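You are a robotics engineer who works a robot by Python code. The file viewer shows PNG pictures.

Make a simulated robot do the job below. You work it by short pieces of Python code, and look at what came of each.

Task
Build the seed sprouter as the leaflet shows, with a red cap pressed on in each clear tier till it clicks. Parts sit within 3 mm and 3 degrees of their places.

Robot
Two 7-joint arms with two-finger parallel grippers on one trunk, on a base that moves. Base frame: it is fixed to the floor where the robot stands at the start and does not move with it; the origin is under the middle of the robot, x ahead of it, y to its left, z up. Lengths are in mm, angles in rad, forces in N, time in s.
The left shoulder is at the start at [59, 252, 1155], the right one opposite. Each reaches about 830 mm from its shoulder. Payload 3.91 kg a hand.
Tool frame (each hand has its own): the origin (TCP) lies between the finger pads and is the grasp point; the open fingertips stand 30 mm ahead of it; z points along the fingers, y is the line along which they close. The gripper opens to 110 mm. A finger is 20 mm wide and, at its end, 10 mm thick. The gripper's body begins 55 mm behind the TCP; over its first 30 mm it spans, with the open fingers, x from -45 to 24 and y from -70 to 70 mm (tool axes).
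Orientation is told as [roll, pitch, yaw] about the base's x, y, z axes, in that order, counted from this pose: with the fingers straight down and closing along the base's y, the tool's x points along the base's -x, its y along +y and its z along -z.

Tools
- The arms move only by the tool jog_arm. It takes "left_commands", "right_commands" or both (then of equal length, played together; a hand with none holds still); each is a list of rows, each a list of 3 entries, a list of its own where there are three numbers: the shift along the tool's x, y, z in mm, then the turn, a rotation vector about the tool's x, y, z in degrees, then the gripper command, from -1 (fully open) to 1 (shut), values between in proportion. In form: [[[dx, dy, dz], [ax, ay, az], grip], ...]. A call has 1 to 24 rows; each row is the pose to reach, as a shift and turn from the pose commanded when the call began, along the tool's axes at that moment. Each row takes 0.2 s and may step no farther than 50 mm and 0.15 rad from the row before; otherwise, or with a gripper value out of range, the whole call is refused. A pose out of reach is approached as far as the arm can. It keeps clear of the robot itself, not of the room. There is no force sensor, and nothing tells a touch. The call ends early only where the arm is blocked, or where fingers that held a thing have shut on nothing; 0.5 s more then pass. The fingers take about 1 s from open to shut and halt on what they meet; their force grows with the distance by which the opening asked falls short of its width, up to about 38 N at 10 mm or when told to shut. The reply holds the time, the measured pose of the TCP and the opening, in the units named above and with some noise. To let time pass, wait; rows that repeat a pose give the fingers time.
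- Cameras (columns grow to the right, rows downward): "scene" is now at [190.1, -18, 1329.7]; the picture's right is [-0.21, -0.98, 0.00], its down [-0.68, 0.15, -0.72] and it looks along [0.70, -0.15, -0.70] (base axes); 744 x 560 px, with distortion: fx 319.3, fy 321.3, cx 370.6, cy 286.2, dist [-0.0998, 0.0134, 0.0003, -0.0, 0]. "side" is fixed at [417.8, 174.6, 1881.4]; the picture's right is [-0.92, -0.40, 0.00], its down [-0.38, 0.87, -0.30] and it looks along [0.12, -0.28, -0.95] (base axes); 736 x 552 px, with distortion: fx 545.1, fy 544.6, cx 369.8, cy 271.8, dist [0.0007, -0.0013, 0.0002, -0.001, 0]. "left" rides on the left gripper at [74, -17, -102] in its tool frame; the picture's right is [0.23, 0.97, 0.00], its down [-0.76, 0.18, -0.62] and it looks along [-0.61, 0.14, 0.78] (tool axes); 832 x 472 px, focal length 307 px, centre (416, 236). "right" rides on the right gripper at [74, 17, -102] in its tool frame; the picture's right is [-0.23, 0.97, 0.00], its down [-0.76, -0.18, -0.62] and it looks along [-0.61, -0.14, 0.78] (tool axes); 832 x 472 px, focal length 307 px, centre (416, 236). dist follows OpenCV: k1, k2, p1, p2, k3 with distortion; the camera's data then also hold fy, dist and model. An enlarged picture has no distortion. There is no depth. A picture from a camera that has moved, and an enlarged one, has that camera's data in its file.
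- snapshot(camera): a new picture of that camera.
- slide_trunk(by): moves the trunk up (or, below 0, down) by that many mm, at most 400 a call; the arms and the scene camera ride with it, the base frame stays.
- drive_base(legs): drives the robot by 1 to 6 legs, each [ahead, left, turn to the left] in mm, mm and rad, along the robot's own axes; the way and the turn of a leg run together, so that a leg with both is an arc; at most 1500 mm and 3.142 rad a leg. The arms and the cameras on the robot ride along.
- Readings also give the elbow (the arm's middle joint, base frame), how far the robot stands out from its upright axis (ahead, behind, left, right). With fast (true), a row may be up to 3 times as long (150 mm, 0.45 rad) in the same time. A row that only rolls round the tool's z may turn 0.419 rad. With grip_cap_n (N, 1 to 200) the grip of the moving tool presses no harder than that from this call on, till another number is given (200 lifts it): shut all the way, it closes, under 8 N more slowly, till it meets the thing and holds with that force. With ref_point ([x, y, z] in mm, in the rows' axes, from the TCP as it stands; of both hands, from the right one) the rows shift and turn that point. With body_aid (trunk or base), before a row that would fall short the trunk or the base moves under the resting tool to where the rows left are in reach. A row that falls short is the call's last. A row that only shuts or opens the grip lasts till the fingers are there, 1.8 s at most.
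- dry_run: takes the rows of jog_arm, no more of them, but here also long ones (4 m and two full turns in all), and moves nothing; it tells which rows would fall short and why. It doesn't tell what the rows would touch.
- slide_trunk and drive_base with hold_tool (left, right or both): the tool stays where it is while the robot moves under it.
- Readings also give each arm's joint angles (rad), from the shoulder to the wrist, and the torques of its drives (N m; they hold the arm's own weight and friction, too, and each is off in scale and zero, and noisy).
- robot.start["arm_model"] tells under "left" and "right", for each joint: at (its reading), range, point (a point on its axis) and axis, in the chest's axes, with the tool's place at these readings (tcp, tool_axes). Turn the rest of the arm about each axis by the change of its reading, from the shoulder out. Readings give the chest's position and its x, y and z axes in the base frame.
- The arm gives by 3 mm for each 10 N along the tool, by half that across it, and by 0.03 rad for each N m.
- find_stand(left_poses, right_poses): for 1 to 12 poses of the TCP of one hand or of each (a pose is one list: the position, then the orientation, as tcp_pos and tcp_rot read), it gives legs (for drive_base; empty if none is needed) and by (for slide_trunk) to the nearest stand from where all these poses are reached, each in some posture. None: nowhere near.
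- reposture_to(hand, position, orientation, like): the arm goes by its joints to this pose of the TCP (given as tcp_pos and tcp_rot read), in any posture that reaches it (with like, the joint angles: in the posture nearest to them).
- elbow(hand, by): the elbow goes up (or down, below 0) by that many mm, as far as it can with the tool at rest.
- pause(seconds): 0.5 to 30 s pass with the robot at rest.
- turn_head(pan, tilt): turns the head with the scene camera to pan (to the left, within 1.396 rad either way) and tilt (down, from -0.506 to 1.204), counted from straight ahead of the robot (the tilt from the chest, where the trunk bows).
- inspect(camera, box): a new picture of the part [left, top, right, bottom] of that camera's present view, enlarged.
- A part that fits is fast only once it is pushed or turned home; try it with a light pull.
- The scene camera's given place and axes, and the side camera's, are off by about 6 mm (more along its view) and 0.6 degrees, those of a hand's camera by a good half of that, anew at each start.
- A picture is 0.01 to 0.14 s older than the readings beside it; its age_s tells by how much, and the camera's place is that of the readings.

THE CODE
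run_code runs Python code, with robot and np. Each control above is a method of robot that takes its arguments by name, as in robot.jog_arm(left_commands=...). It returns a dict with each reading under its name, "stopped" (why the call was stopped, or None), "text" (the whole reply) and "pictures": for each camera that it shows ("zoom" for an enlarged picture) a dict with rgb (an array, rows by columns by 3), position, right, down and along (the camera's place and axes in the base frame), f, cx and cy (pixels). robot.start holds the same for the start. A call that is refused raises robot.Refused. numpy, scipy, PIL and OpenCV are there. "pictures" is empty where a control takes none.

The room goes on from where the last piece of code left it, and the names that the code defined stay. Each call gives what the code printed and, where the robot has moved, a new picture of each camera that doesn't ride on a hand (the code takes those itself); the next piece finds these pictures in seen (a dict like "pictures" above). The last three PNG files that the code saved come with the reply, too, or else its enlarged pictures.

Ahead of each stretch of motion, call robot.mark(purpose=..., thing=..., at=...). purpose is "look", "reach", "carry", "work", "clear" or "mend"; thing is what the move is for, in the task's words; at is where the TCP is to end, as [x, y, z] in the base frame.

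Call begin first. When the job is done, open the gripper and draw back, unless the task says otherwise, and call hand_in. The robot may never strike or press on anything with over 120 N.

Request:
begin()

```text
The code runs in /workdir/runs/start0.
clock: 0.0
left_tcp_pos: [430.0, 46.2, 1224.9]
left_tcp_rot: [0.001, 0.001, 0.0]
left_grip_width: 110.1
left_joint angles: [2.471, 0.302, -1.372, 1.56, 2.033, -1.887, 1.379]
left_joint torques: [15.32, 1.39, 8.97, -3.47, -0.03, -0.03, 0.05]
left_elbow: [349.2, 324.0, 1306.6]
right_tcp_pos: [381.5, -287.7, 1185.4]
right_tcp_rot: [-0.001, -0.002, -0.002]
right_grip_width: 109.7
right_joint angles: [0.154, 2.293, 0.686, 2.023, 2.314, -1.508, 0.784]
right_joint torques: [9.36, 6.66, 5.65, -4.87, -0.02, 0.0, 0.0]
right_elbow: [147.4, -487.8, 1373.2]
trunk travel left (down, up): [-417.0, 97.0]
robot x, y, heading: [-2.9, -0.5, 0.007]
stands out: [475.0, 284.0, 391.0, 569.0]
chest position: [41.3, -0.7, 1164.5]
chest axes: [[0.9062, 0.0, -0.4228], [0.0, 1.0, 0.0], [0.4228, 0.0, 0.9062]]
head pan, tilt: [-0.211, 0.77]
at 0 s; pictures: scene, side
```

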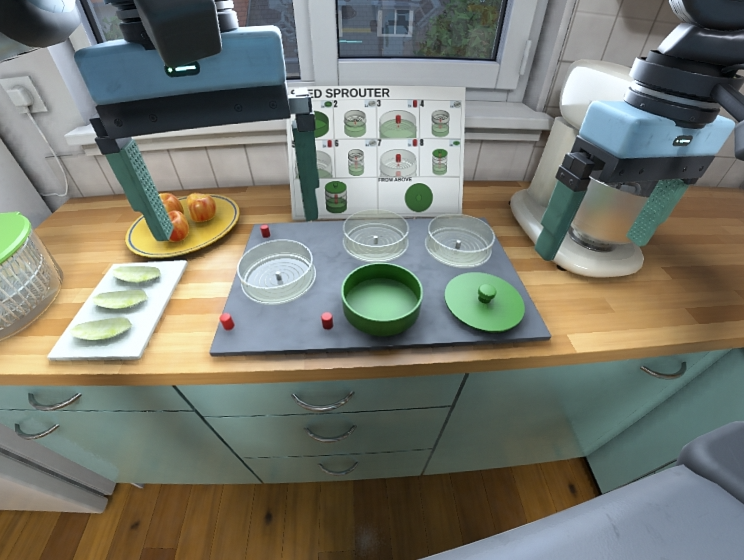

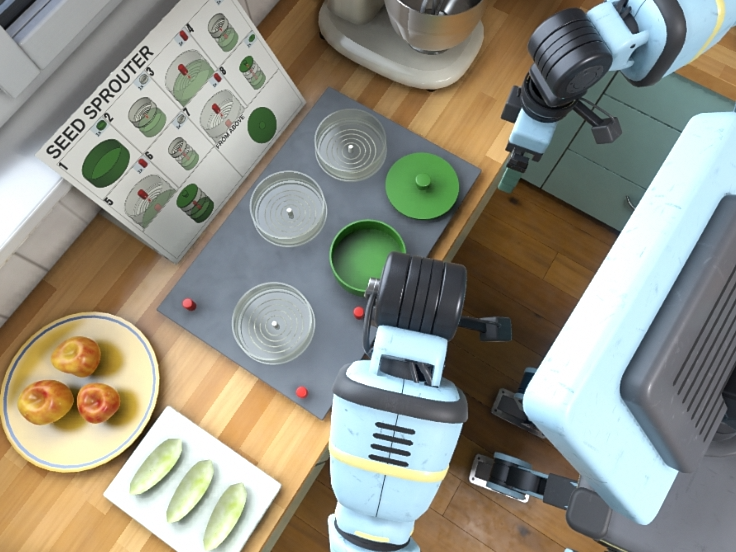

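```python
from PIL import Image
import cv2
def save(p,name):
    Image.fromarray(p['rgb']).save(name)
r=robot.inspect(camera='scene',box=[285,80,470,225]); save(r['pictures']['zoom'],'a.png')
r=robot.inspect(camera='side',box=[30,0,310,265]); save(r['pictures']['zoom'],'b.png')
print(r['text']); print({k:(v if k!='rgb' else v.shape) for k,v in r['pictures']['zoom'].items()})
print(robot.start.keys()); print(robot.start['arm_model'])
for c,p in robot.start['pictures'].items(): print(c,{k:(v if k!='rgb' else v.shape) for k,v in p.items()})
```

```text
2.08 times; it has an f, cx and cy of its own
{'position': array([ 417.8,  174.6, 1881.4]), 'right': array([-0.9178, -0.3971,  0.    ]), 'down': array([-0.3785,  0.8748, -0.3024]), 'along': array([ 0.1201, -0.2775, -0.9532]), 'f': 1131.1, 'cx': 781.7, 'cy': 564.4, 'age_s': 0.103, 'rgb': (550, 736, 3)}
dict_keys(['stopped', 'text', 'clock', 'left_tcp_pos', 'left_tcp_rot', 'left_grip_width', 'left_joint angles', 'left_joint torques', 'left_elbow', 'right_tcp_pos', 'right_tcp_rot', 'right_grip_width', 'right_joint angles', 'right_joint torques', 'right_elbow', 'trunk travel left (down, up)', 'robot x, y, heading', 'stands out', 'chest position', 'chest axes', 'head pan, tilt', 'pictures', 'arm_model'])
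{'left': {'at': [2.47156, 0.30177, -1.37235, 1.56032, 2.03366, -1.8874, 1.37898], 'range': [[-1.15192, 2.96706], [-0.40143, 2.56563], [-2.56563, 2.56563], [0.03491, 2.51327], [-2.86234, 2.86234], [-2.00713, 2.00713], [-3.00197, 3.00197]], 'point': [[20.0, 182.0, 0.0], [20.0, 252.0, 0.0], [79.2, 281.7, 74.7], [218.1, 322.8, 259.6], [239.1, 240.3, 317.2], [245.9, 45.5, 392.1], [269.2, 45.5, 342.3]], 'axis': [[0.0, -1.0, 0.0], [-0.7838, 0.0, 0.621], [-0.5929, -0.2972, -0.7484], [0.8048, -0.1883, -0.5629], [-0.0326, 0.9329, -0.3587], [-0.8896, -0.1906, -0.415], [-0.4227, -0.0001, 0.9063]], 'slides': [False, False, False, False, False, False, False], 'tcp': [326.2, 45.5, 219.9], 'tool_axes': [[-0.9063, 0.0, -0.4227], [0.0, 1.0, 0.0], [0.4227, 0.0001, -0.9063]]}, 'right': {'at': [0.15359, 2.29406, 0.68504, 2.02231, 2.31431, -1.50831, 0.78278], 'range': [[-1.15192, 2.96706], [-0.40143, 2.56563], [-2.56563, 2.56563], [0.03491, 2.51327], [-2.86234, 2.86234], [-2.00713, 2.00713], [-3.00197, 3.00197]], 'point': [[20.0, -182.0, 0.0], [20.0, -252.0, 0.0], [9.9, -326.8, 65.3], [7.1, -488.9, 235.3], [79.0, -434.5, 284.5], [218.5, -287.4, 335.3], [241.8, -287.5, 285.4]], 'axis': [[0.0, -1.0, 0.0], [-0.9882, 0.0, -0.153], [-0.1013, -0.7497, 0.654], [-0.7141, 0.5125, 0.4769], [0.6674, 0.7039, 0.243], [0.6388, -0.7089, 0.2989], [0.4236, -0.0002, -0.9058]], 'slides': [False, False, False, False, False, False, False], 'tcp': [298.9, -287.5, 163.2], 'tool_axes': [[-0.9058, 0.0, -0.4236], [0.0001, 1.0, -0.0002], [0.4236, -0.0002, -0.9058]]}}
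scene {'position': array([ 190.1,  -18. , 1329.7]), 'right': array([-0.2097, -0.9778,  0.    ]), 'down': array([-0.6808,  0.146 , -0.7178]), 'along': array([ 0.7018, -0.1505, -0.6962]), 'f': 319.3, 'cx': 370.6, 'cy': 286.2, 'fy': 321.3, 'dist': array([-0.0998,  0.0134,  0.0003, -0.    ,  0.    ]), 'model': 'radial', 'age_s': 0.102, 'rgb': (560, 744, 3)}
right {'position': array([ 306.6, -268.2, 1286.6]), 'right': array([2.271e-01, 9.738e-01, 9.000e-04]), 'down': array([ 0.7622, -0.1783,  0.6223]), 'along': array([ 0.6062, -0.1406, -0.7828]), 'f': 306.9, 'cx': 416.0, 'cy': 236.0, 'age_s': 0.131, 'rgb': (472, 832, 3)}
left {'position': array([ 356.5,   27.2, 1325.9]), 'right': array([-2.278e-01,  9.737e-01, -4.000e-04]), 'down': array([0.7621, 0.1786, 0.6224]), 'along': array([ 0.6061,  0.1414, -0.7827]), 'f': 306.9, 'cx': 416.0, 'cy': 236.0, 'age_s': 0.122, 'rgb': (472, 832, 3)}
side {'position': array([ 417.8,  174.6, 1881.4]), 'right': array([-0.9178, -0.3971,  0.    ]), 'down': array([-0.3785,  0.8748, -0.3024]), 'along': array([ 0.1201, -0.2775, -0.9532]), 'f': 545.1, 'cx': 369.8, 'cy': 271.8, 'fy': 544.6, 'dist': array([ 0.0007, -0.0013,  0.0002, -0.001 ,  0.    ]), 'model': 'radial', 'age_s': 0.103, 'rgb': (552, 736, 3)}
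at 0 s; pictures: a.png, b.png
```

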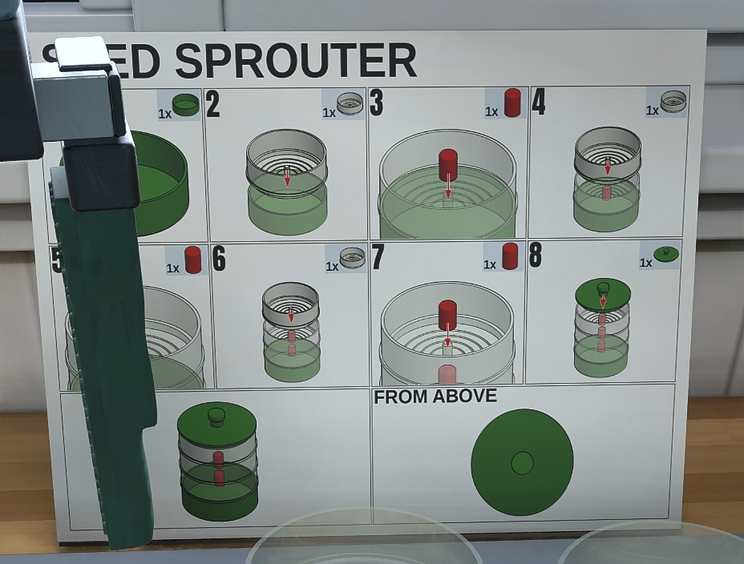

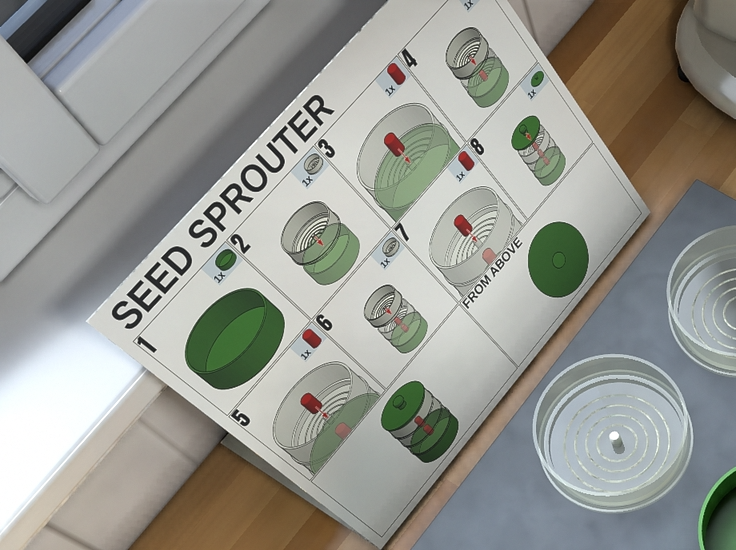

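```python
def zoom(cam,box,name=None):
    r=robot.inspect(camera=cam,box=box); p=r['pictures']['zoom']
    if name: save(p,name)
    return p
p1=zoom('scene',[330,95,425,145],'a.png')
p2=zoom('scene',[330,135,425,185],'b.png')
p3=zoom('scene',[400,95,470,185],'c.png')
```

```text
at 0 s; pictures: a.png, b.png, c.png
```

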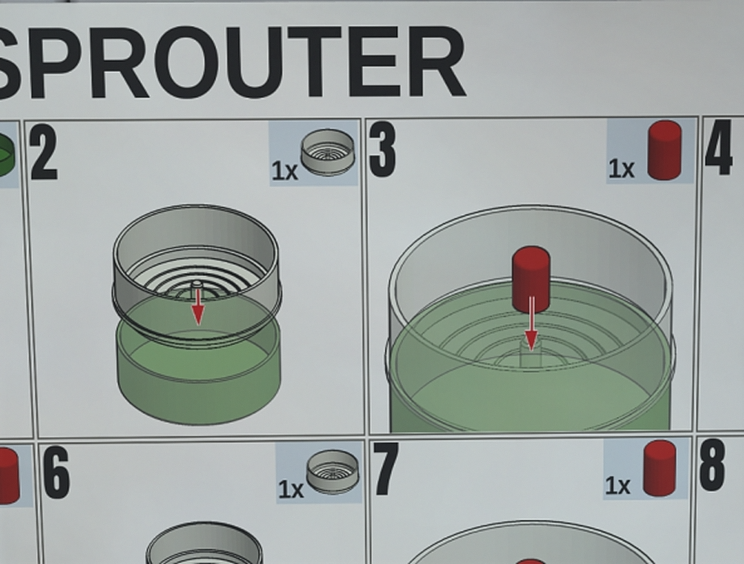

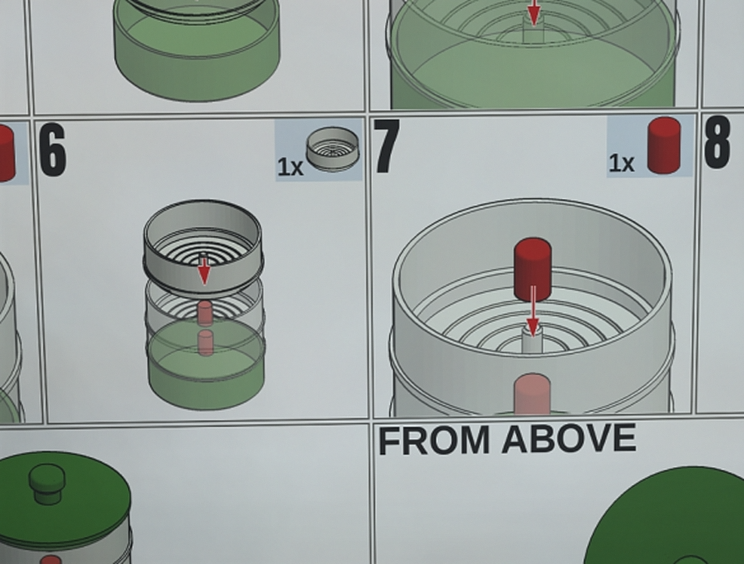

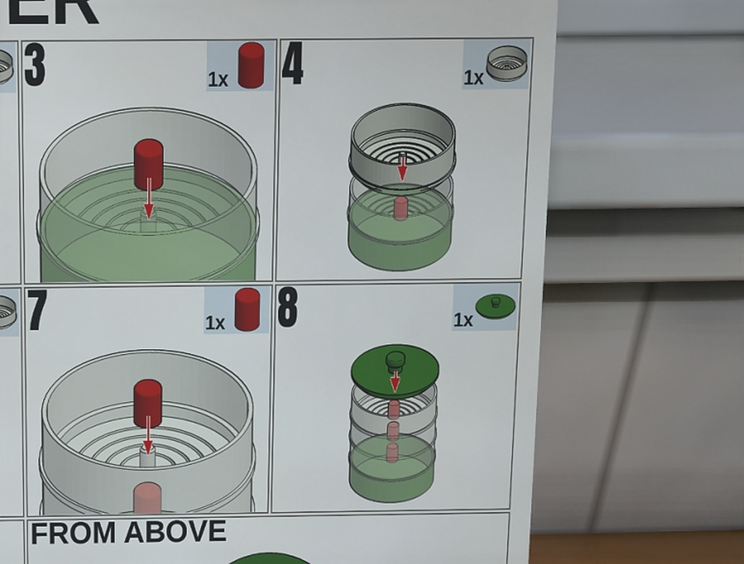

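```python
zsA=zoom('scene',[215,225,340,335],'a.png')
zsB=zoom('scene',[335,200,505,280],'b.png')
zsC=zoom('scene',[330,250,535,345],'c.png')
```

```text
at 0 s; pictures: a.png, b.png, c.png
```

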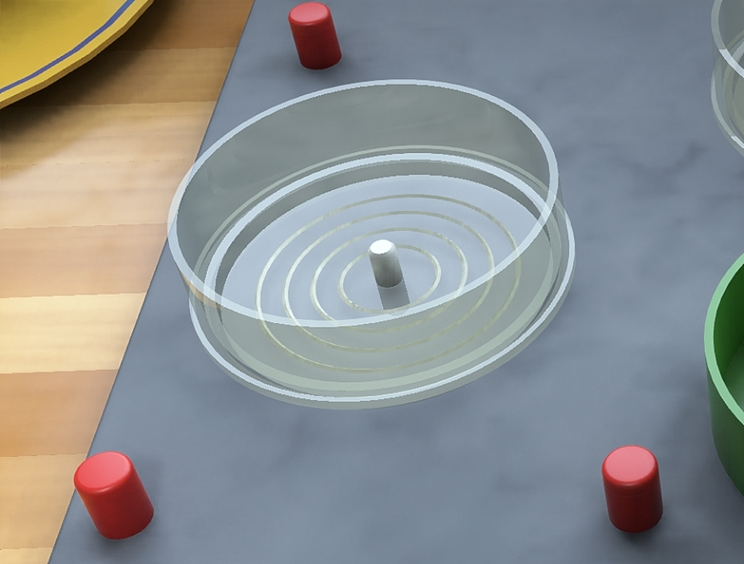

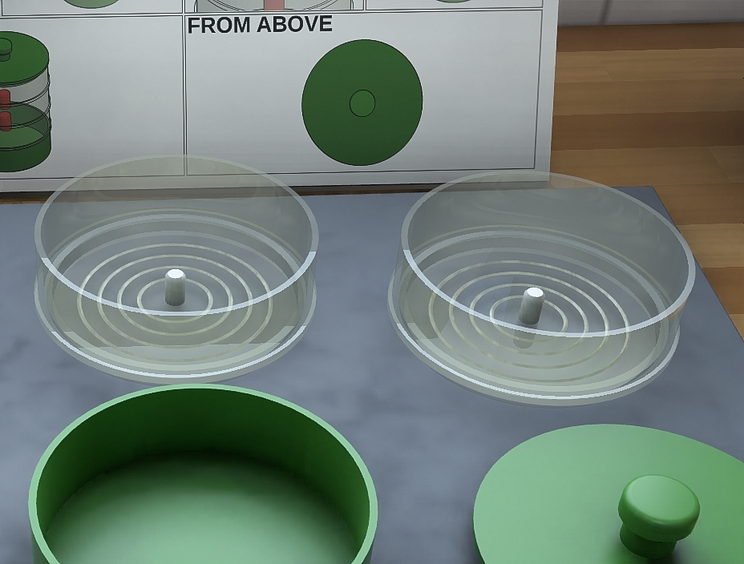

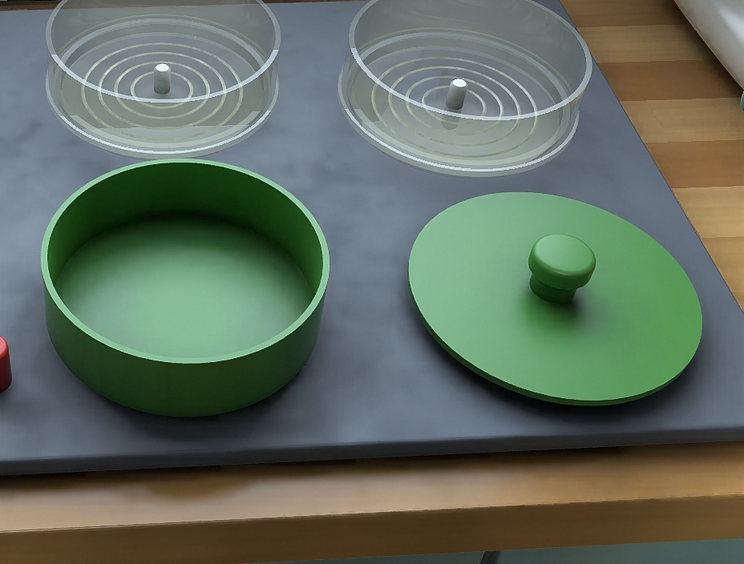

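```python
zdA=zoom('side',[170,270,380,410],'a.png')
zdB=zoom('side',[235,100,400,255],'b.png')
zdC=zoom('side',[315,140,475,300],'c.png')
```

```text
at 0 s; pictures: a.png, b.png, c.png
```

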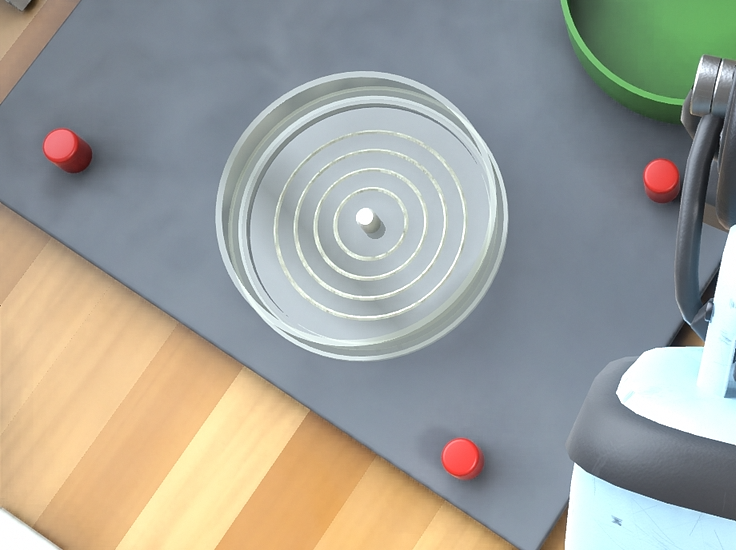

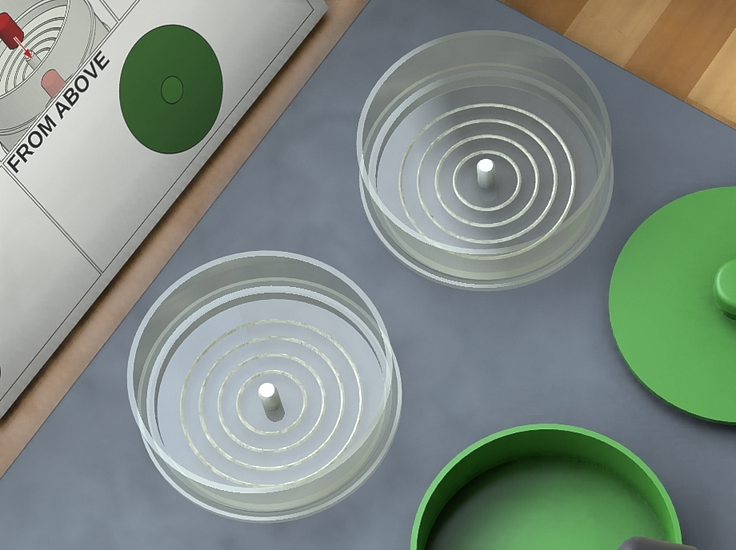

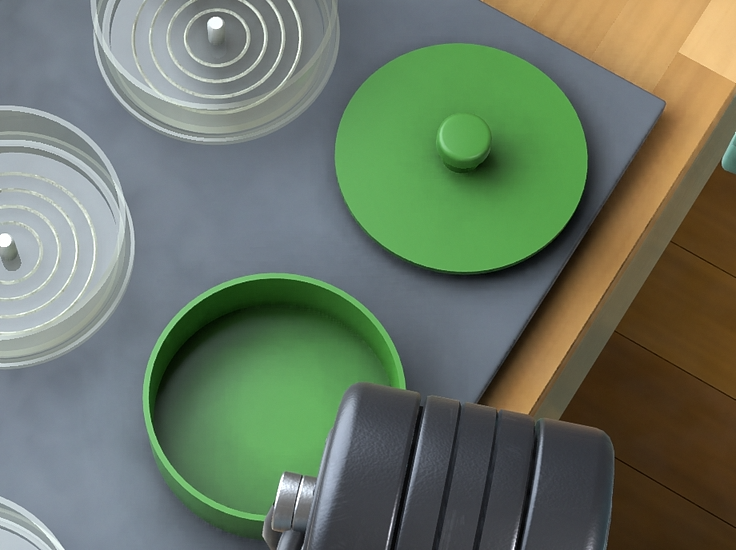

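```python
def snap(cam,name=None):
    r=robot.snapshot(camera=cam); p=r['pictures'][cam]
    if name: save(p,name)
    return p
def ray(p,uv):
    u,v=uv
    if 'dist' in p and p['dist'] is not None:
        K=np.array([[p['f'],0,p['cx']],[0,p.get('fy',p['f']),p['cy']],[0,0,1]])
        x,y=cv2.undistortPoints(np.array([[[u,v]]],float),K,np.array(p['dist'],float))[0,0]
    else:
        x=(u-p['cx'])/p['f']; y=(v-p['cy'])/p.get('fy',p['f'])
    d=x*np.array(p['right'])+y*np.array(p['down'])+np.array(p['along'])
    return np.array(p['position'],float), d/np.linalg.norm(d)
def proj(p,X):
    X=np.atleast_2d(np.array(X,float))-p['position']
    z=X@p['along']; x=X@p['right']/z; y=X@p['down']/z
    if 'dist' in p and p['dist'] is not None:
        k1,k2,p1,p2,k3=p['dist']; r2=x*x+y*y; s=1+k1*r2+k2*r2**2+k3*r2**3
        x,y=x*s+2*p1*x*y+p2*(r2+2*x*x), y*s+p1*(r2+2*y*y)+2*p2*x*y
    return np.stack([p['cx']+p['f']*x,p['cy']+p.get('fy',p['f'])*y],-1)
def tri(obs):
    A=np.zeros((3,3));b=np.zeros(3);R=[]
    for p,uv in obs:
        o,d=ray(p,uv);M=np.eye(3)-np.outer(d,d);A+=M;b+=M@o;R.append((o,M))
    X=np.linalg.solve(A,b)
    return X,[round(float(np.linalg.norm(M@(X-o))),1) for o,M in R]
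def onz(p,uv,z):
    o,d=ray(p,uv); return o+d*(z-o[2])/d[2]
np.set_printoptions(precision=2,suppress=True,linewidth=160)
print('cap far',tri([(zsA,(310,13)),(zdA,(61,144))]))
print('cap nearleft',tri([(zsA,(103,470)),(zdA,(461,457))]))
print('cap mid',tri([(zsA,(630,464)),(zdA,(660,176))]))
print('pegA',tri([(zsA,(382,247)),(zdA,(365,216))]))
print('pegB',tri([(zsB,(175,273)),(zdB,(266,390))]))
print('pegC',tri([(zsB,(534,292)),(zdB,(485,165))]))
print('knob',tri([(zsC,(563,251)),(zdC,(464,135))]))
hl=snap('left','a.png');hr=snap('right','b.png')
```

```text
cap far (array([808.25,  84.4 , 945.  ]), [1.8, 1.8])
cap nearleft (array([556.75, 142.08, 946.67]), [0.3, 0.3])
cap mid (array([524.15, -20.3 , 948.22]), [1.3, 1.3])
pegA (array([651.92,  55.92, 941.82]), [1.5, 1.5])
pegB (array([ 723.4 , -146.56,  942.28]), [3.7, 3.7])
pegC (array([ 673.04, -313.38,  941.84]), [5.7, 5.7])
knob (array([ 515.74, -293.87,  960.49]), [5.9, 5.9])
at 0 s; pictures: a.png, b.png
```

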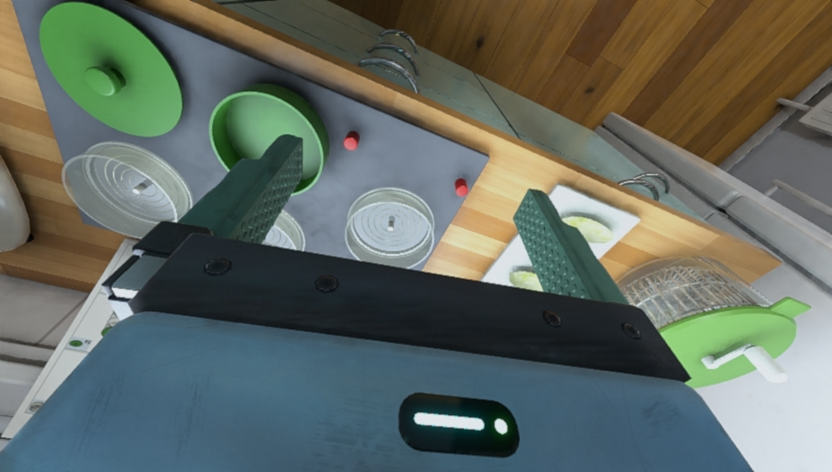

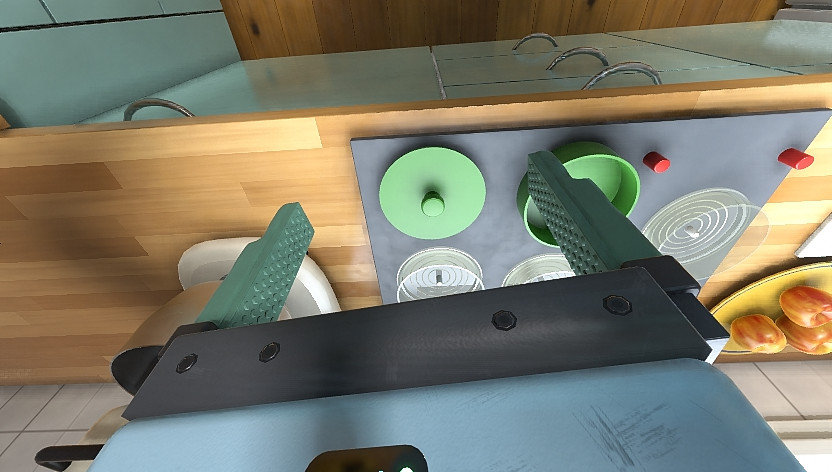

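```python
zlA=zoom('left',[325,120,500,275],'a.png')
zlB=zoom('left',[20,0,340,240],'b.png')
zrA=zoom('right',[620,95,832,285],'c.png')
```

```text
at 0 s; pictures: a.png, b.png, c.png
```

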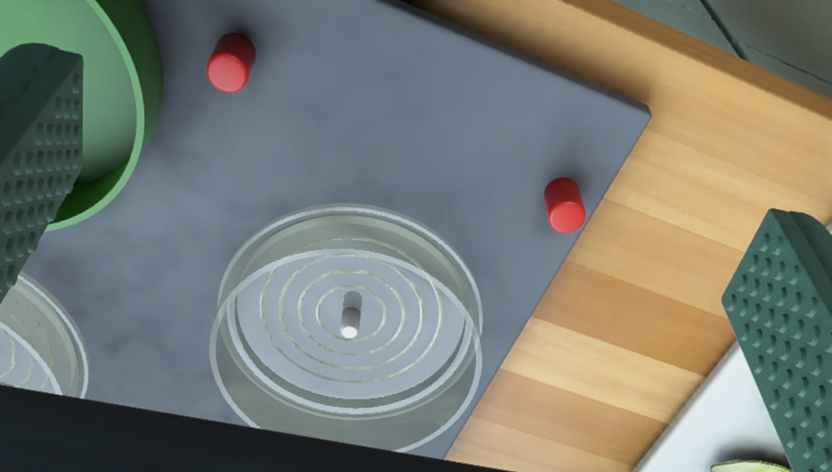

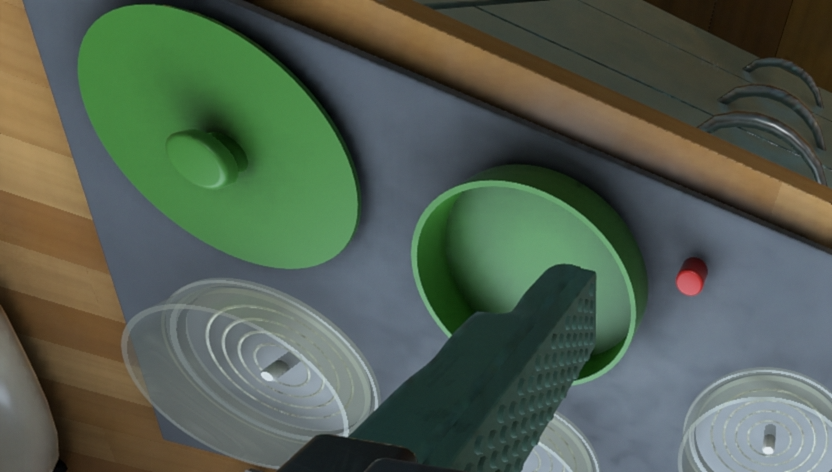

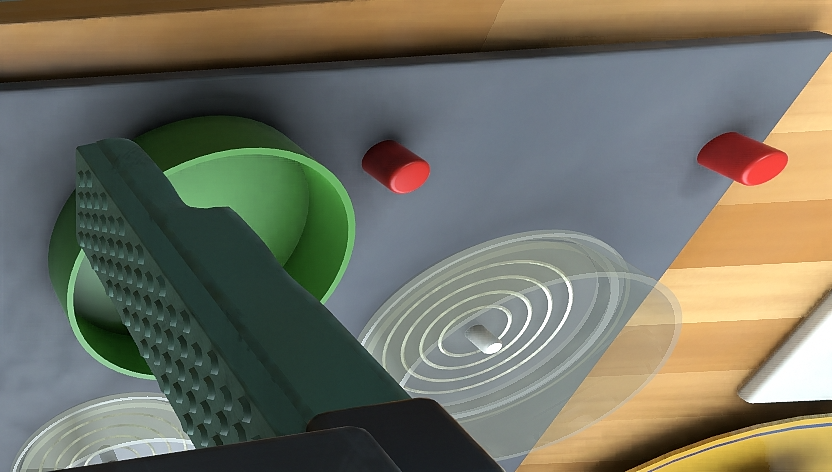

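```python
zrB=zoom('right',[340,125,650,305],'a.png')
zsD=zoom('scene',[195,205,565,370],'b.png')
zdD=zoom('side',[145,75,495,430],'c.png')
```

```text
at 0 s; pictures: a.png, b.png, c.png
```

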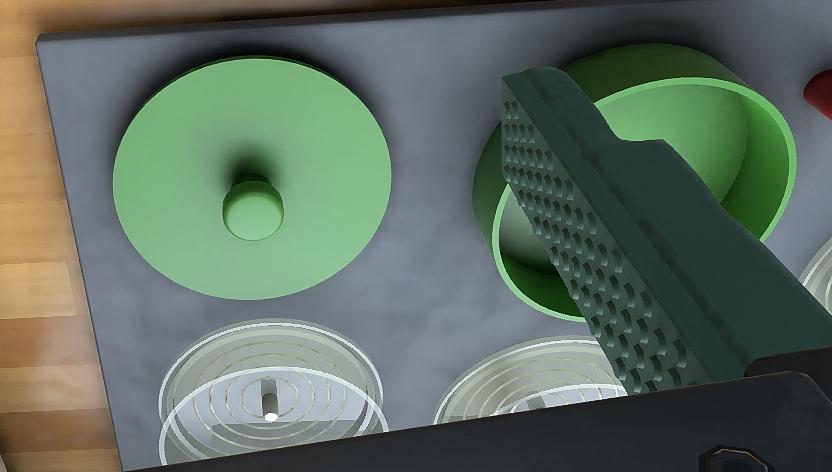

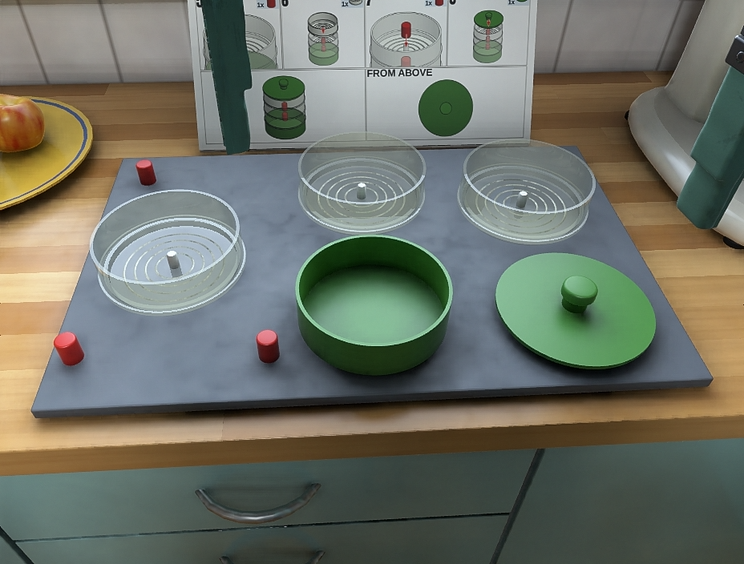

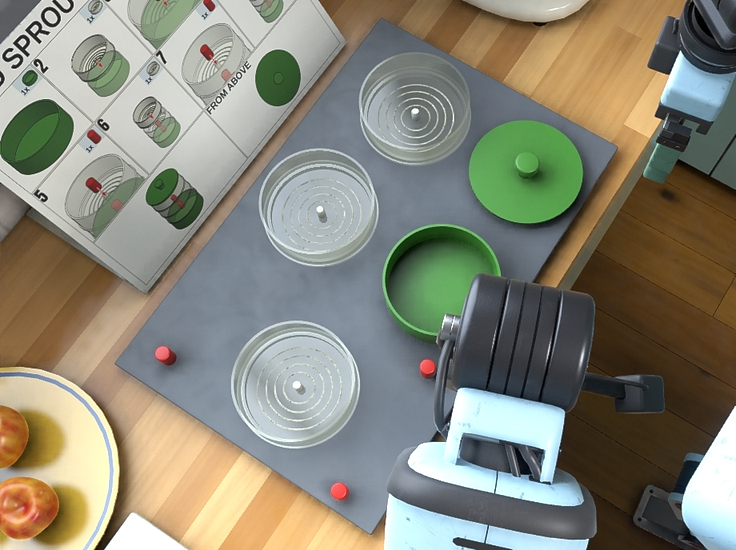

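```python
P0=robot.start['pictures']
pts0={'capF':[808,84,935],'capL':[556.7,142,936],'capM':[524,-20,937],'pegA':[652,56,942],'pegB':[723,-146,942],'pegC':[673,-313,942],'knob':[516,-294,960]}
SZ={'scene':(744,560),'side':(736,552),'left':(832,472),'right':(832,472)}
def zoom_at(cam,uv,k=6,name=None):
    W,H=SZ[cam];w=W/k;h=H/k
    l=int(np.clip(uv[0]-w/2,0,W-w-1));t=int(np.clip(uv[1]-h/2,0,H-h-1))
    return zoom(cam,[l,t,int(l+w),int(t+h)],name)
def crop(p,uv,s=50,k=2):
    M=np.array([[k,0,s*k-uv[0]*k],[0,k,s*k-uv[1]*k]],float)
    return cv2.warpAffine(p['rgb'],M,(2*s*k,2*s*k),flags=cv2.INTER_CUBIC)
Z={};rows=[]
for cam in ['scene','side','left','right']:
    row=[]
    for n,X in pts0.items():
        uv=proj(P0[cam],X)[0]
        z=zoom_at(cam,uv); u2=proj(z,X)[0]; Z[cam,n]=(z,u2)
        row.append(crop(z,u2,90,1))
    rows.append(np.hstack(row))
Image.fromarray(np.vstack(rows)).save('a.png')
for cam in ['scene','side','left','right']:
    print(cam,[Z[cam,n][0]['position'] for n in ['capF','capL','capM']],[Z[cam,n][0]['along']*1000 for n in ['capF','capL','capM']])
```

```text
scene [array([ 190.1,  -18. , 1329.7]), array([ 190.1,  -18. , 1329.7]), array([ 190.1,  -18. , 1329.7])] [array([ 701.8, -150.5, -696.2]), array([ 701.8, -150.5, -696.2]), array([ 701.8, -150.5, -696.2])]
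side [array([ 417.8,  174.6, 1881.4]), array([ 417.8,  174.6, 1881.4]), array([ 417.8,  174.6, 1881.4])] [array([ 120.1, -277.5, -953.2]), array([ 120.1, -277.5, -953.2]), array([ 120.1, -277.5, -953.2])]
left [array([ 356.5,   27.2, 1325.9]), array([ 356.5,   27.2, 1325.9]), array([ 356.5,   27.2, 1325.9])] [array([ 606.1,  141.4, -782.7]), array([ 606.1,  141.4, -782.7]), array([ 606.1,  141.4, -782.7])]
right [array([ 306.6, -268.2, 1286.6]), array([ 306.6, -268.2, 1286.6]), array([ 306.6, -268.2, 1286.6])] [array([ 606.2, -140.6, -782.8]), array([ 606.2, -140.6, -782.8]), array([ 606.2, -140.6, -782.8])]
at 0 s; pictures: a.png
```

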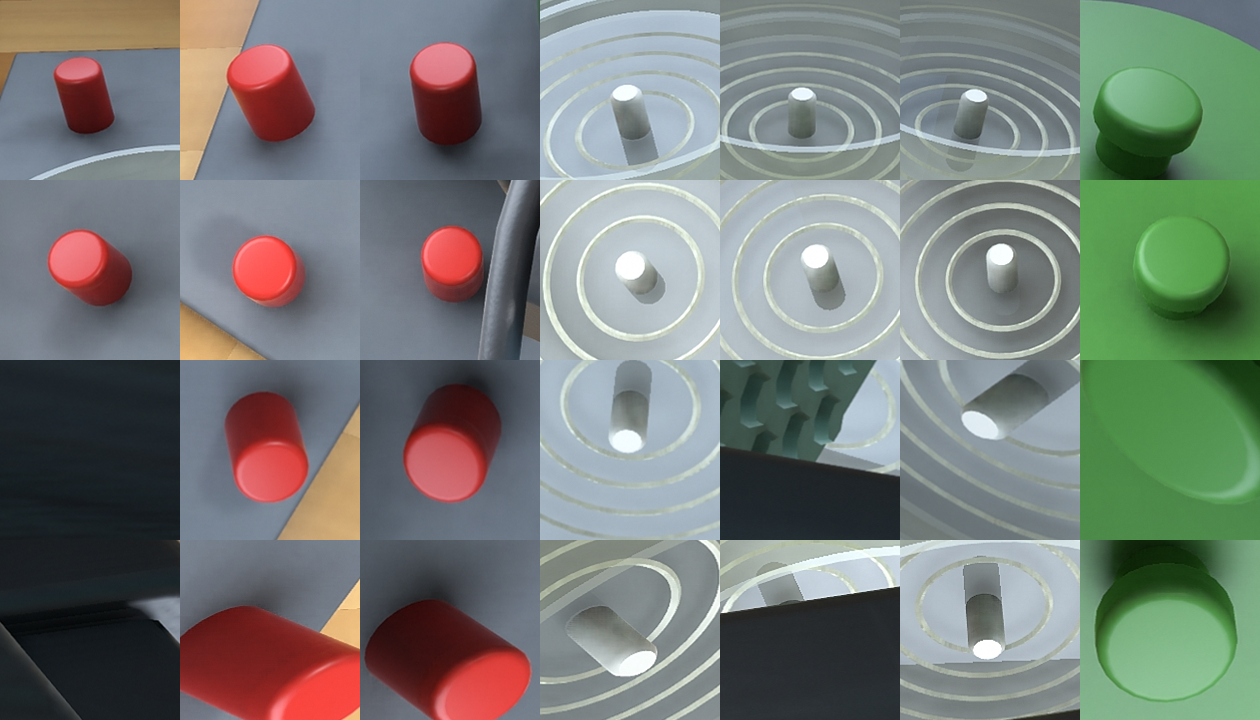

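```python
from scipy.optimize import least_squares
from scipy.spatial.transform import Rotation as Rot
from scipy import ndimage as ndi
def redmask(p):
    a=p['rgb'].astype(float); r,g,b=a[...,0],a[...,1],a[...,2]
    return (r>1.45*g+5)&(r>1.35*b+5)&(g<1.25*b+12)
def comp_near(m,uv,minA=30):
    m=ndi.binary_fill_holes(ndi.binary_opening(m,iterations=1))
    L,n=ndi.label(m);best=None
    for i in range(1,n+1):
        ys,xs=np.nonzero(L==i)
        if len(xs)<minA: continue
        d=np.hypot(xs.mean()-uv[0],ys.mean()-uv[1])
        if best is None or d<best[0]: best=(d,i,np.array([xs.mean(),ys.mean()]),len(xs))
    return (L==best[1]),best[2],best[3]
ANG=np.linspace(0,2*np.pi,16,endpoint=False);DIRS=np.stack([np.cos(ANG),np.sin(ANG)],1)
def support(m):
    ys,xs=np.nonzero(m); return (np.stack([xs,ys],1)@DIRS.T).max(0)+0.35
TH=np.linspace(0,2*np.pi,72,endpoint=False)
def circ(c,r,R=np.eye(3),th=TH): return np.array(c)+ (np.stack([r*np.cos(th),r*np.sin(th),0*th],1))@R.T
def cappts(c,r,h,R=np.eye(3),e=1.5):
    # c: bottom centre
    out=[]
    for a in np.radians([0,30,60,90]):
        out.append(circ(np.array(c)+R[:,2]*(h-e+e*np.sin(a)),r-e+e*np.cos(a),R))
    out.append(circ(np.array(c),r-0.3,R));out.append(circ(np.array(c)+R[:,2]*0.5,r,R))
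    return np.vstack(out)
capobs=[];pegobs=[]
for (cam,n),(z,u2) in Z.items():
    if n.startswith('cap') and not (n=='capF' and cam in('left','right')):
        m,c,A=comp_near(redmask(z),u2,300); capobs.append((cam,n,z,support(m))); print(cam,n,c-u2,A)
    if n.startswith('peg') and not (n=='pegB' and cam in('left','right')):
        g=z['rgb'].min(2); yy,xx=np.mgrid[:g.shape[0],:g.shape[1]]
        near=np.hypot(xx-u2[0],yy-u2[1])<60
        m,c,A=comp_near((g>g[near].max()-9)&near,u2,60); pegobs.append((cam,n,z,c)); print(cam,n,c-u2,A,g[near].max())
# mat corners, coarse
cor={'cFL':tri([(zsD,(124,158)),(zdD,(115,363))])[0],'cFR':tri([(zsD,(575,147)),(zdD,(381,18))])[0],'cNR':tri([(zsD,(712,379)),(zdD,(617,147))])[0],'cNL':tri([(zsD,(32,411)),(zdD,(372,533))])[0]}
print(cor)
rows=[]
for cam in ['scene','side','left','right']:
    row=[]
    for n,X in cor.items():
        uv=proj(P0[cam],X)[0]
        z=zoom_at(cam,uv,5); u2=proj(z,X)[0]; Z[cam,n]=(z,u2)
        im=crop(z,u2,70,2); 
        for t in range(0,280,20): cv2.line(im,(t,0),(t,4 if t%100 else 9),(255,255,0),1);cv2.line(im,(0,t),(4 if t%100 else 9,t),(255,255,0),1)
        row.append(im)
    rows.append(np.hstack(row))
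Image.fromarray(np.vstack(rows)).save('a.png')
```

```text
scene capF [-6.51  4.7 ] 3389
scene capL [0.27 2.28] 5983
scene capM [-4.77  2.63] 5814
scene pegA [-5.43  2.16] 268 251
Traceback (most recent call last):
  File "code9", line 35, in <module>
    m,c,A=comp_near((g>g[near].max()-9)&near,u2,60); pegobs.append((cam,n,z,c)); print(cam,n,c-u2,A,g[near].max())
          ~~~~~~~~~^^^^^^^^^^^^^^^^^^^^^^^^^^^^^^^^
  File "code9", line 15, in comp_near
    return (L==best[1]),best[2],best[3]
               ~~~~^^^
TypeError: 'NoneType' object is not subscriptable
at 0 s; pictures: none, as the robot has not moved
```

```python
def pegtop(z,u2,rad=60):
    g=cv2.GaussianBlur(z['rgb'].astype(np.float32).mean(2),(0,0),1.0); yy,xx=np.mgrid[:g.shape[0],:g.shape[1]]
    near=np.hypot(xx-u2[0],yy-u2[1])<rad
    mx=cv2.GaussianBlur(g,(0,0),2)[near].max()
    return comp_near((g>mx-10)&near,u2,40)
capobs=[];pegobs=[]
for (cam,n),(z,u2) in list(Z.items()):
    if n.startswith('cap') and not (n=='capF' and cam in('left','right')):
        m,c,A=comp_near(redmask(z),u2,300); capobs.append((cam,n,z,support(m))); print(cam,n,c-u2,A)
    if n.startswith('peg') and not (n=='pegB' and cam in('left','right')):
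        m,c,A=pegtop(z,u2); pegobs.append((cam,n,z,c)); print(cam,n,c-u2,A)
cor={'cFL':tri([(zsD,(124,158)),(zdD,(115,363))])[0],'cFR':tri([(zsD,(575,147)),(zdD,(381,18))])[0],'cNR':tri([(zsD,(712,379)),(zdD,(617,147))])[0],'cNL':tri([(zsD,(32,411)),(zdD,(372,533))])[0]}
print(cor)
rows=[]
for cam in ['scene','side','left','right']:
    row=[]
    for n,X in cor.items():
        uv=proj(P0[cam],X)[0]
        z=zoom_at(cam,uv,5); u2=proj(z,X)[0]; Z[cam,n]=(z,u2)
        im=crop(z,u2,70,2); 
        for t in range(0,280,20): cv2.line(im,(t,0),(t,4 if t%100 else 9),(255,255,0),1);cv2.line(im,(0,t),(4 if t%100 else 9,t),(255,255,0),1)
        row.append(im)
    rows.append(np.hstack(row))
Image.fromarray(np.vstack(rows)).save('a.png')
```

```text
scene capF [-6.51  4.7 ] 3389
scene capL [0.27 2.28] 5983
scene capM [-4.77  2.63] 5814
scene pegA [-5.14  2.03] 238
scene pegB [-8.13  3.3 ] 154
scene pegC [-14.62   5.21] 149
side capF [-0.98 -2.87] 4619
side capL [-1.98  0.74] 3989
side capM [ 2.12 -6.96] 3871
side pegA [-0.31 -4.8 ] 557
side pegB [  4.93 -14.15] 401
side pegC [ 10.31 -15.78] 326
left capL [-4.14 -2.69] 7225
left capM [ 2.45 -5.76] 8412
left pegA [-3.77 -8.92] 450
left pegC [-10.15 -25.37] 581
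right capL [ 0.57 41.14] 19070
right capM [-2.47 34.55] 14444
right pegA [ 5.7  33.43] 578
right pegC [-3.06 19.14] 348
{'cFL': array([862.84, 114.66, 922.22]), 'cFR': array([ 778.67, -434.46,  918.75]), 'cNR': array([ 424.24, -376.57,  922.92]), 'cNL': array([507.56, 167.75, 924.18])}
at 0 s; pictures: a.png
```

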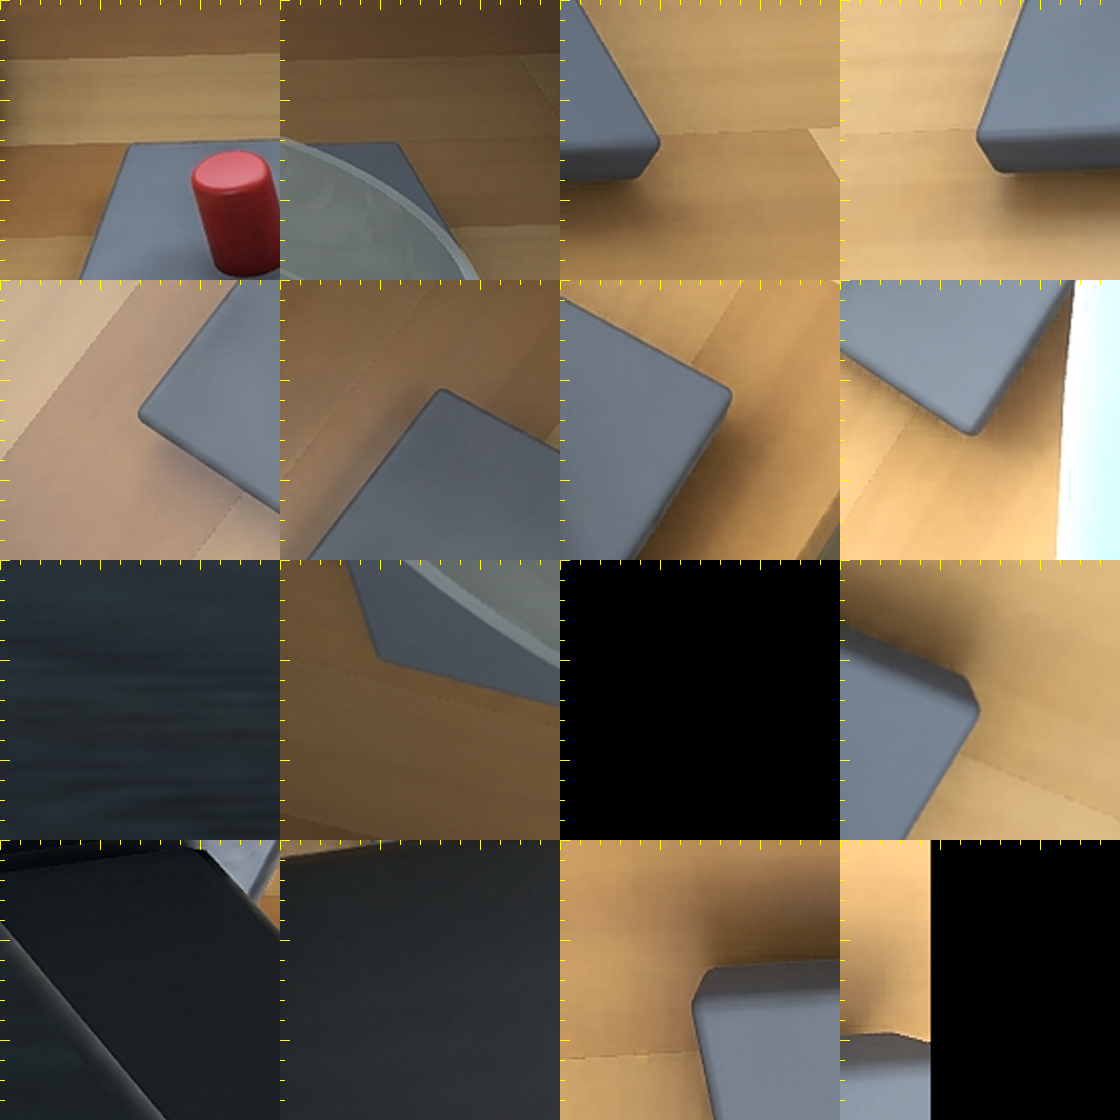

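```python
cobs={('scene','cFL'):(130,143),('scene','cFR'):(118,143),('scene','cNR'):(101,142),('scene','cNL'):(136,135),
('side','cFL'):(137,133),('side','cFR'):(161,107),('side','cNR'):(174,113),('side','cNL'):(135,157),
('left','cFR'):(99,98),('left','cNL'):(141,152),('right','cNR'):(132,163)}
corobs=[(cam,n,Z[cam,n][0],Z[cam,n][1]+(np.array(uv)-140)/2) for (cam,n),uv in cobs.items()]
CAMS=['scene','side','left','right']
def corr(p,e):
    A=np.stack([p['right'],p['down'],p['along']],1)
    U,_,Vt=np.linalg.svd(A);A=U@Vt
    A2=A@Rot.from_rotvec(np.radians(e[3:6])).as_matrix()
    q=dict(p);q['position']=np.array(p['position'])+A@e[:3];q['right'],q['down'],q['along']=A2.T
    return q
def unpack(x):
    E={c:x[6*i:6*i+6] for i,c in enumerate(CAMS)};k=24
    names=['capF','capL','capM','pegA','pegB','pegC','cFL','cFR','cNR','cNL']
    XY={n:x[k+2*i:k+2*i+2] for i,n in enumerate(names)};k+=20
    return E,XY,x[k:k+4]
def res(x):
    E,XY,(zm,zp,rc,hc)=unpack(x);r=[]
    for c in CAMS:
        s=1 if c in('scene','side') else 0.55
        r+=list(E[c]/(s*np.array([3.5,3.5,6,.35,.35,.35])))
    for cam,n,z,s in capobs:
        r+=list(((proj(corr(z,E[cam]),cappts([*XY[n],zm],rc,hc))@DIRS.T).max(0)-s)/3)
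    for cam,n,z,c in pegobs: r+=list((proj(corr(z,E[cam]),[*XY[n],zp])[0]-c)/1.2)
    for cam,n,z,c in corobs: r+=list((proj(corr(z,E[cam]),[*XY[n],zm-0.7])[0]-c)/2)
    return np.array(r)
x0=np.r_[np.zeros(24),np.concatenate([pts0[n][:2] for n in ['capF','capL','capM','pegA','pegB','pegC']]),np.concatenate([cor[n][:2] for n in cor]),922,942,9,25]
s=least_squares(res,x0);E,XY,g=unpack(s.x)
print(E);print(XY);print(g);print(s.cost);print(s.fun[24+160:])
print(np.sqrt(np.diag(np.linalg.inv(s.jac.T@s.jac))))
```

```text
{'scene': array([-3.3 , -3.88, -7.71, -0.3 ,  0.6 ,  0.21]), 'side': array([-1.09,  1.67,  6.59, -0.04, -0.22,  0.34]), 'left': array([-0.86,  2.32, -1.29, -0.22,  0.25, -0.18]), 'right': array([-1.34, -3.12,  1.65,  0.24, -0.06, -0.16])}
{'capF': array([813.3 ,  84.46]), 'capL': array([562.27, 144.48]), 'capM': array([528.77, -19.51]), 'pegA': array([656.7 ,  56.86]), 'pegB': array([ 726.69, -148.33]), 'pegC': array([ 674.54, -315.83]), 'cFL': array([869.04, 114.64]), 'cFR': array([ 778.48, -438.07]), 'cNR': array([ 423.7 , -379.95]), 'cNL': array([513.92, 172.74])}
[919.39 939.39   8.97  24.21]
18.127288465438127
[-0.04 -0.05  0.1  -0.04  0.35 -0.    0.62  0.38 -0.04  0.09  0.06 -0.04 -0.    0.67  0.3   0.09 -0.17  0.03 -0.11 -0.06  0.21  0.67  0.03 -0.12  0.16  0.35
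 -0.14  0.85 -0.28 -0.05  0.07 -0.03 -0.28 -0.45 -1.4  -0.98  0.06 -0.02  0.21 -0.78  0.22 -0.09]
[1.66 1.81 2.09 0.12 0.13 0.1  2.81 2.66 4.13 0.16 0.17 0.13 1.47 1.49 2.13 0.16 0.12 0.11 1.7  1.48 2.16 0.14 0.12 0.1  4.15 2.1  2.6  2.18 2.39 1.5  3.09
 1.84 3.54 1.68 3.25 2.21 4.61 2.36 4.03 3.05 2.09 2.47 2.41 2.35 3.55 3.47 0.11 0.43]
at 0 s; pictures: none, as the robot has not moved
```

```python
R0=np.diag([-1.,1,-1])
def rotm(rpy): return Rot.from_euler('xyz',rpy).as_matrix()@R0
def pose(r,h): return np.array(r[h+'_tcp_pos'],float),rotm(r[h+'_tcp_rot'])
def draw(im,uv,col=(255,255,0),closed=True,w=1):
    cv2.polylines(im,[np.round(np.array(uv)*16).astype(np.int32)],closed,col,w,cv2.LINE_AA,4)
def dots(im,uv,col=(255,255,0),r=1):
    for u in np.atleast_2d(uv):
        if np.all(np.abs(u)<5000): cv2.circle(im,tuple(np.round(u*16).astype(int).tolist()),int(r*16),col,-1,cv2.LINE_AA,4)
S0=robot.start
tiles=[];FZ={}
for cam,h,sg,k in [('left','left',-1,4),('left','left',1,4),('right','right',-1,4),('right','right',1,4),('scene','left',1,6),('scene','left',-1,6),('scene','right',1,6),('scene','right',-1,6),('side','right',1,6)]:
    t,R=pose(S0,h)
    tip=np.array([[-10,55*sg,30],[10,55*sg,30],[10,65*sg,30],[-10,65*sg,30]])@R.T+t
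    uv=proj(P0[cam],tip).mean(0)
    z=zoom_at(cam,uv,k);q=corr(z,E[cam]);u=proj(q,tip);FZ[cam,h,sg]=(z,u.mean(0))
    zz=dict(z);zz['rgb']=np.clip(255*(z['rgb']/255.)**0.7,0,255).astype(np.uint8);dots(zz['rgb'],u,r=2)
    tiles.append(crop(zz,u.mean(0),200,1))
Image.fromarray(np.vstack([np.hstack(tiles[i:i+3]) for i in (0,3,6)])).save('a.png')
```

```text
at 0 s; pictures: a.png
```

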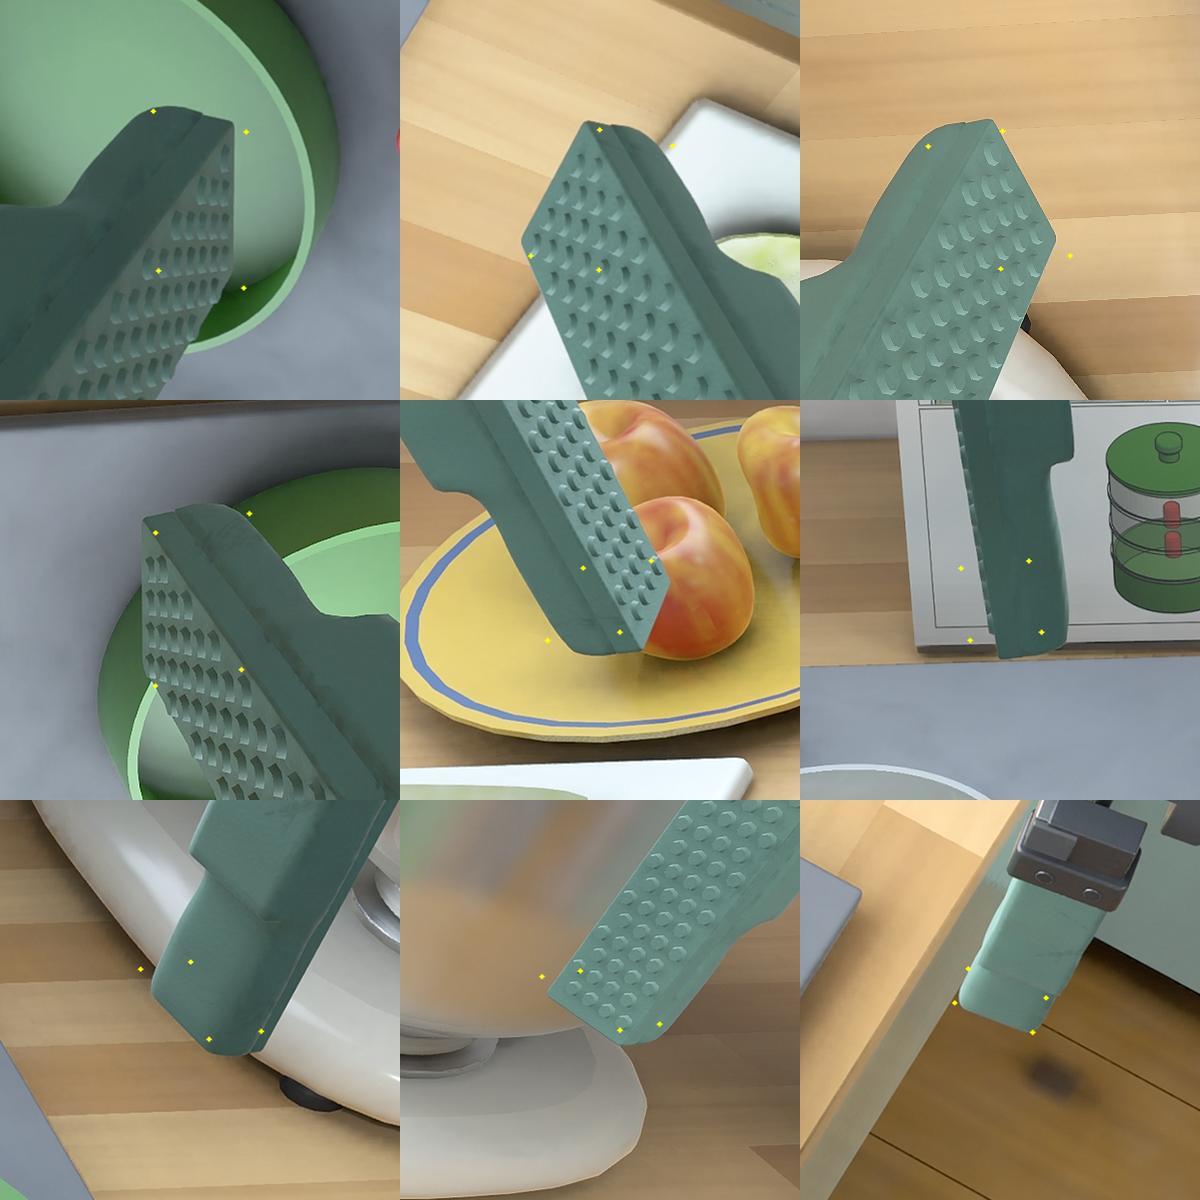

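```python
r=robot.snapshot(camera='left');print(r.keys());print(r['text'])
for i in range(3):
    for h in ['left','right']:
        r=robot.snapshot(camera=h);p=r['pictures'][h];print(h,p['position'],p['right']*1e3,p['along']*1e3,r.get(h+'_tcp_pos'))
d=robot.dry_run(left_commands=[[[0,0,0],[0,0,0],-1]]);print(d)
```

```text
dict_keys(['stopped', 'text', 'taken', 'pictures'])
taken
left [ 356.5   27.2 1325.9] [-227.8  973.7   -0.4] [ 606.1  141.4 -782.7] None
right [ 306.6 -268.2 1286.6] [227.1 973.8   0.9] [ 606.2 -140.6 -782.8] None
left [ 356.5   27.2 1325.9] [-227.8  973.7   -0.4] [ 606.1  141.4 -782.7] None
right [ 306.6 -268.2 1286.6] [227.1 973.8   0.9] [ 606.2 -140.6 -782.8] None
left [ 356.5   27.2 1325.9] [-227.8  973.7   -0.4] [ 606.1  141.4 -782.7] None
right [ 306.6 -268.2 1286.6] [227.1 973.8   0.9] [ 606.2 -140.6 -782.8] None
{'stopped': None, 'text': 'every row is in reach', 'every row is in reach': '', 'pictures': {}}
at 0 s; pictures: scene, side
```

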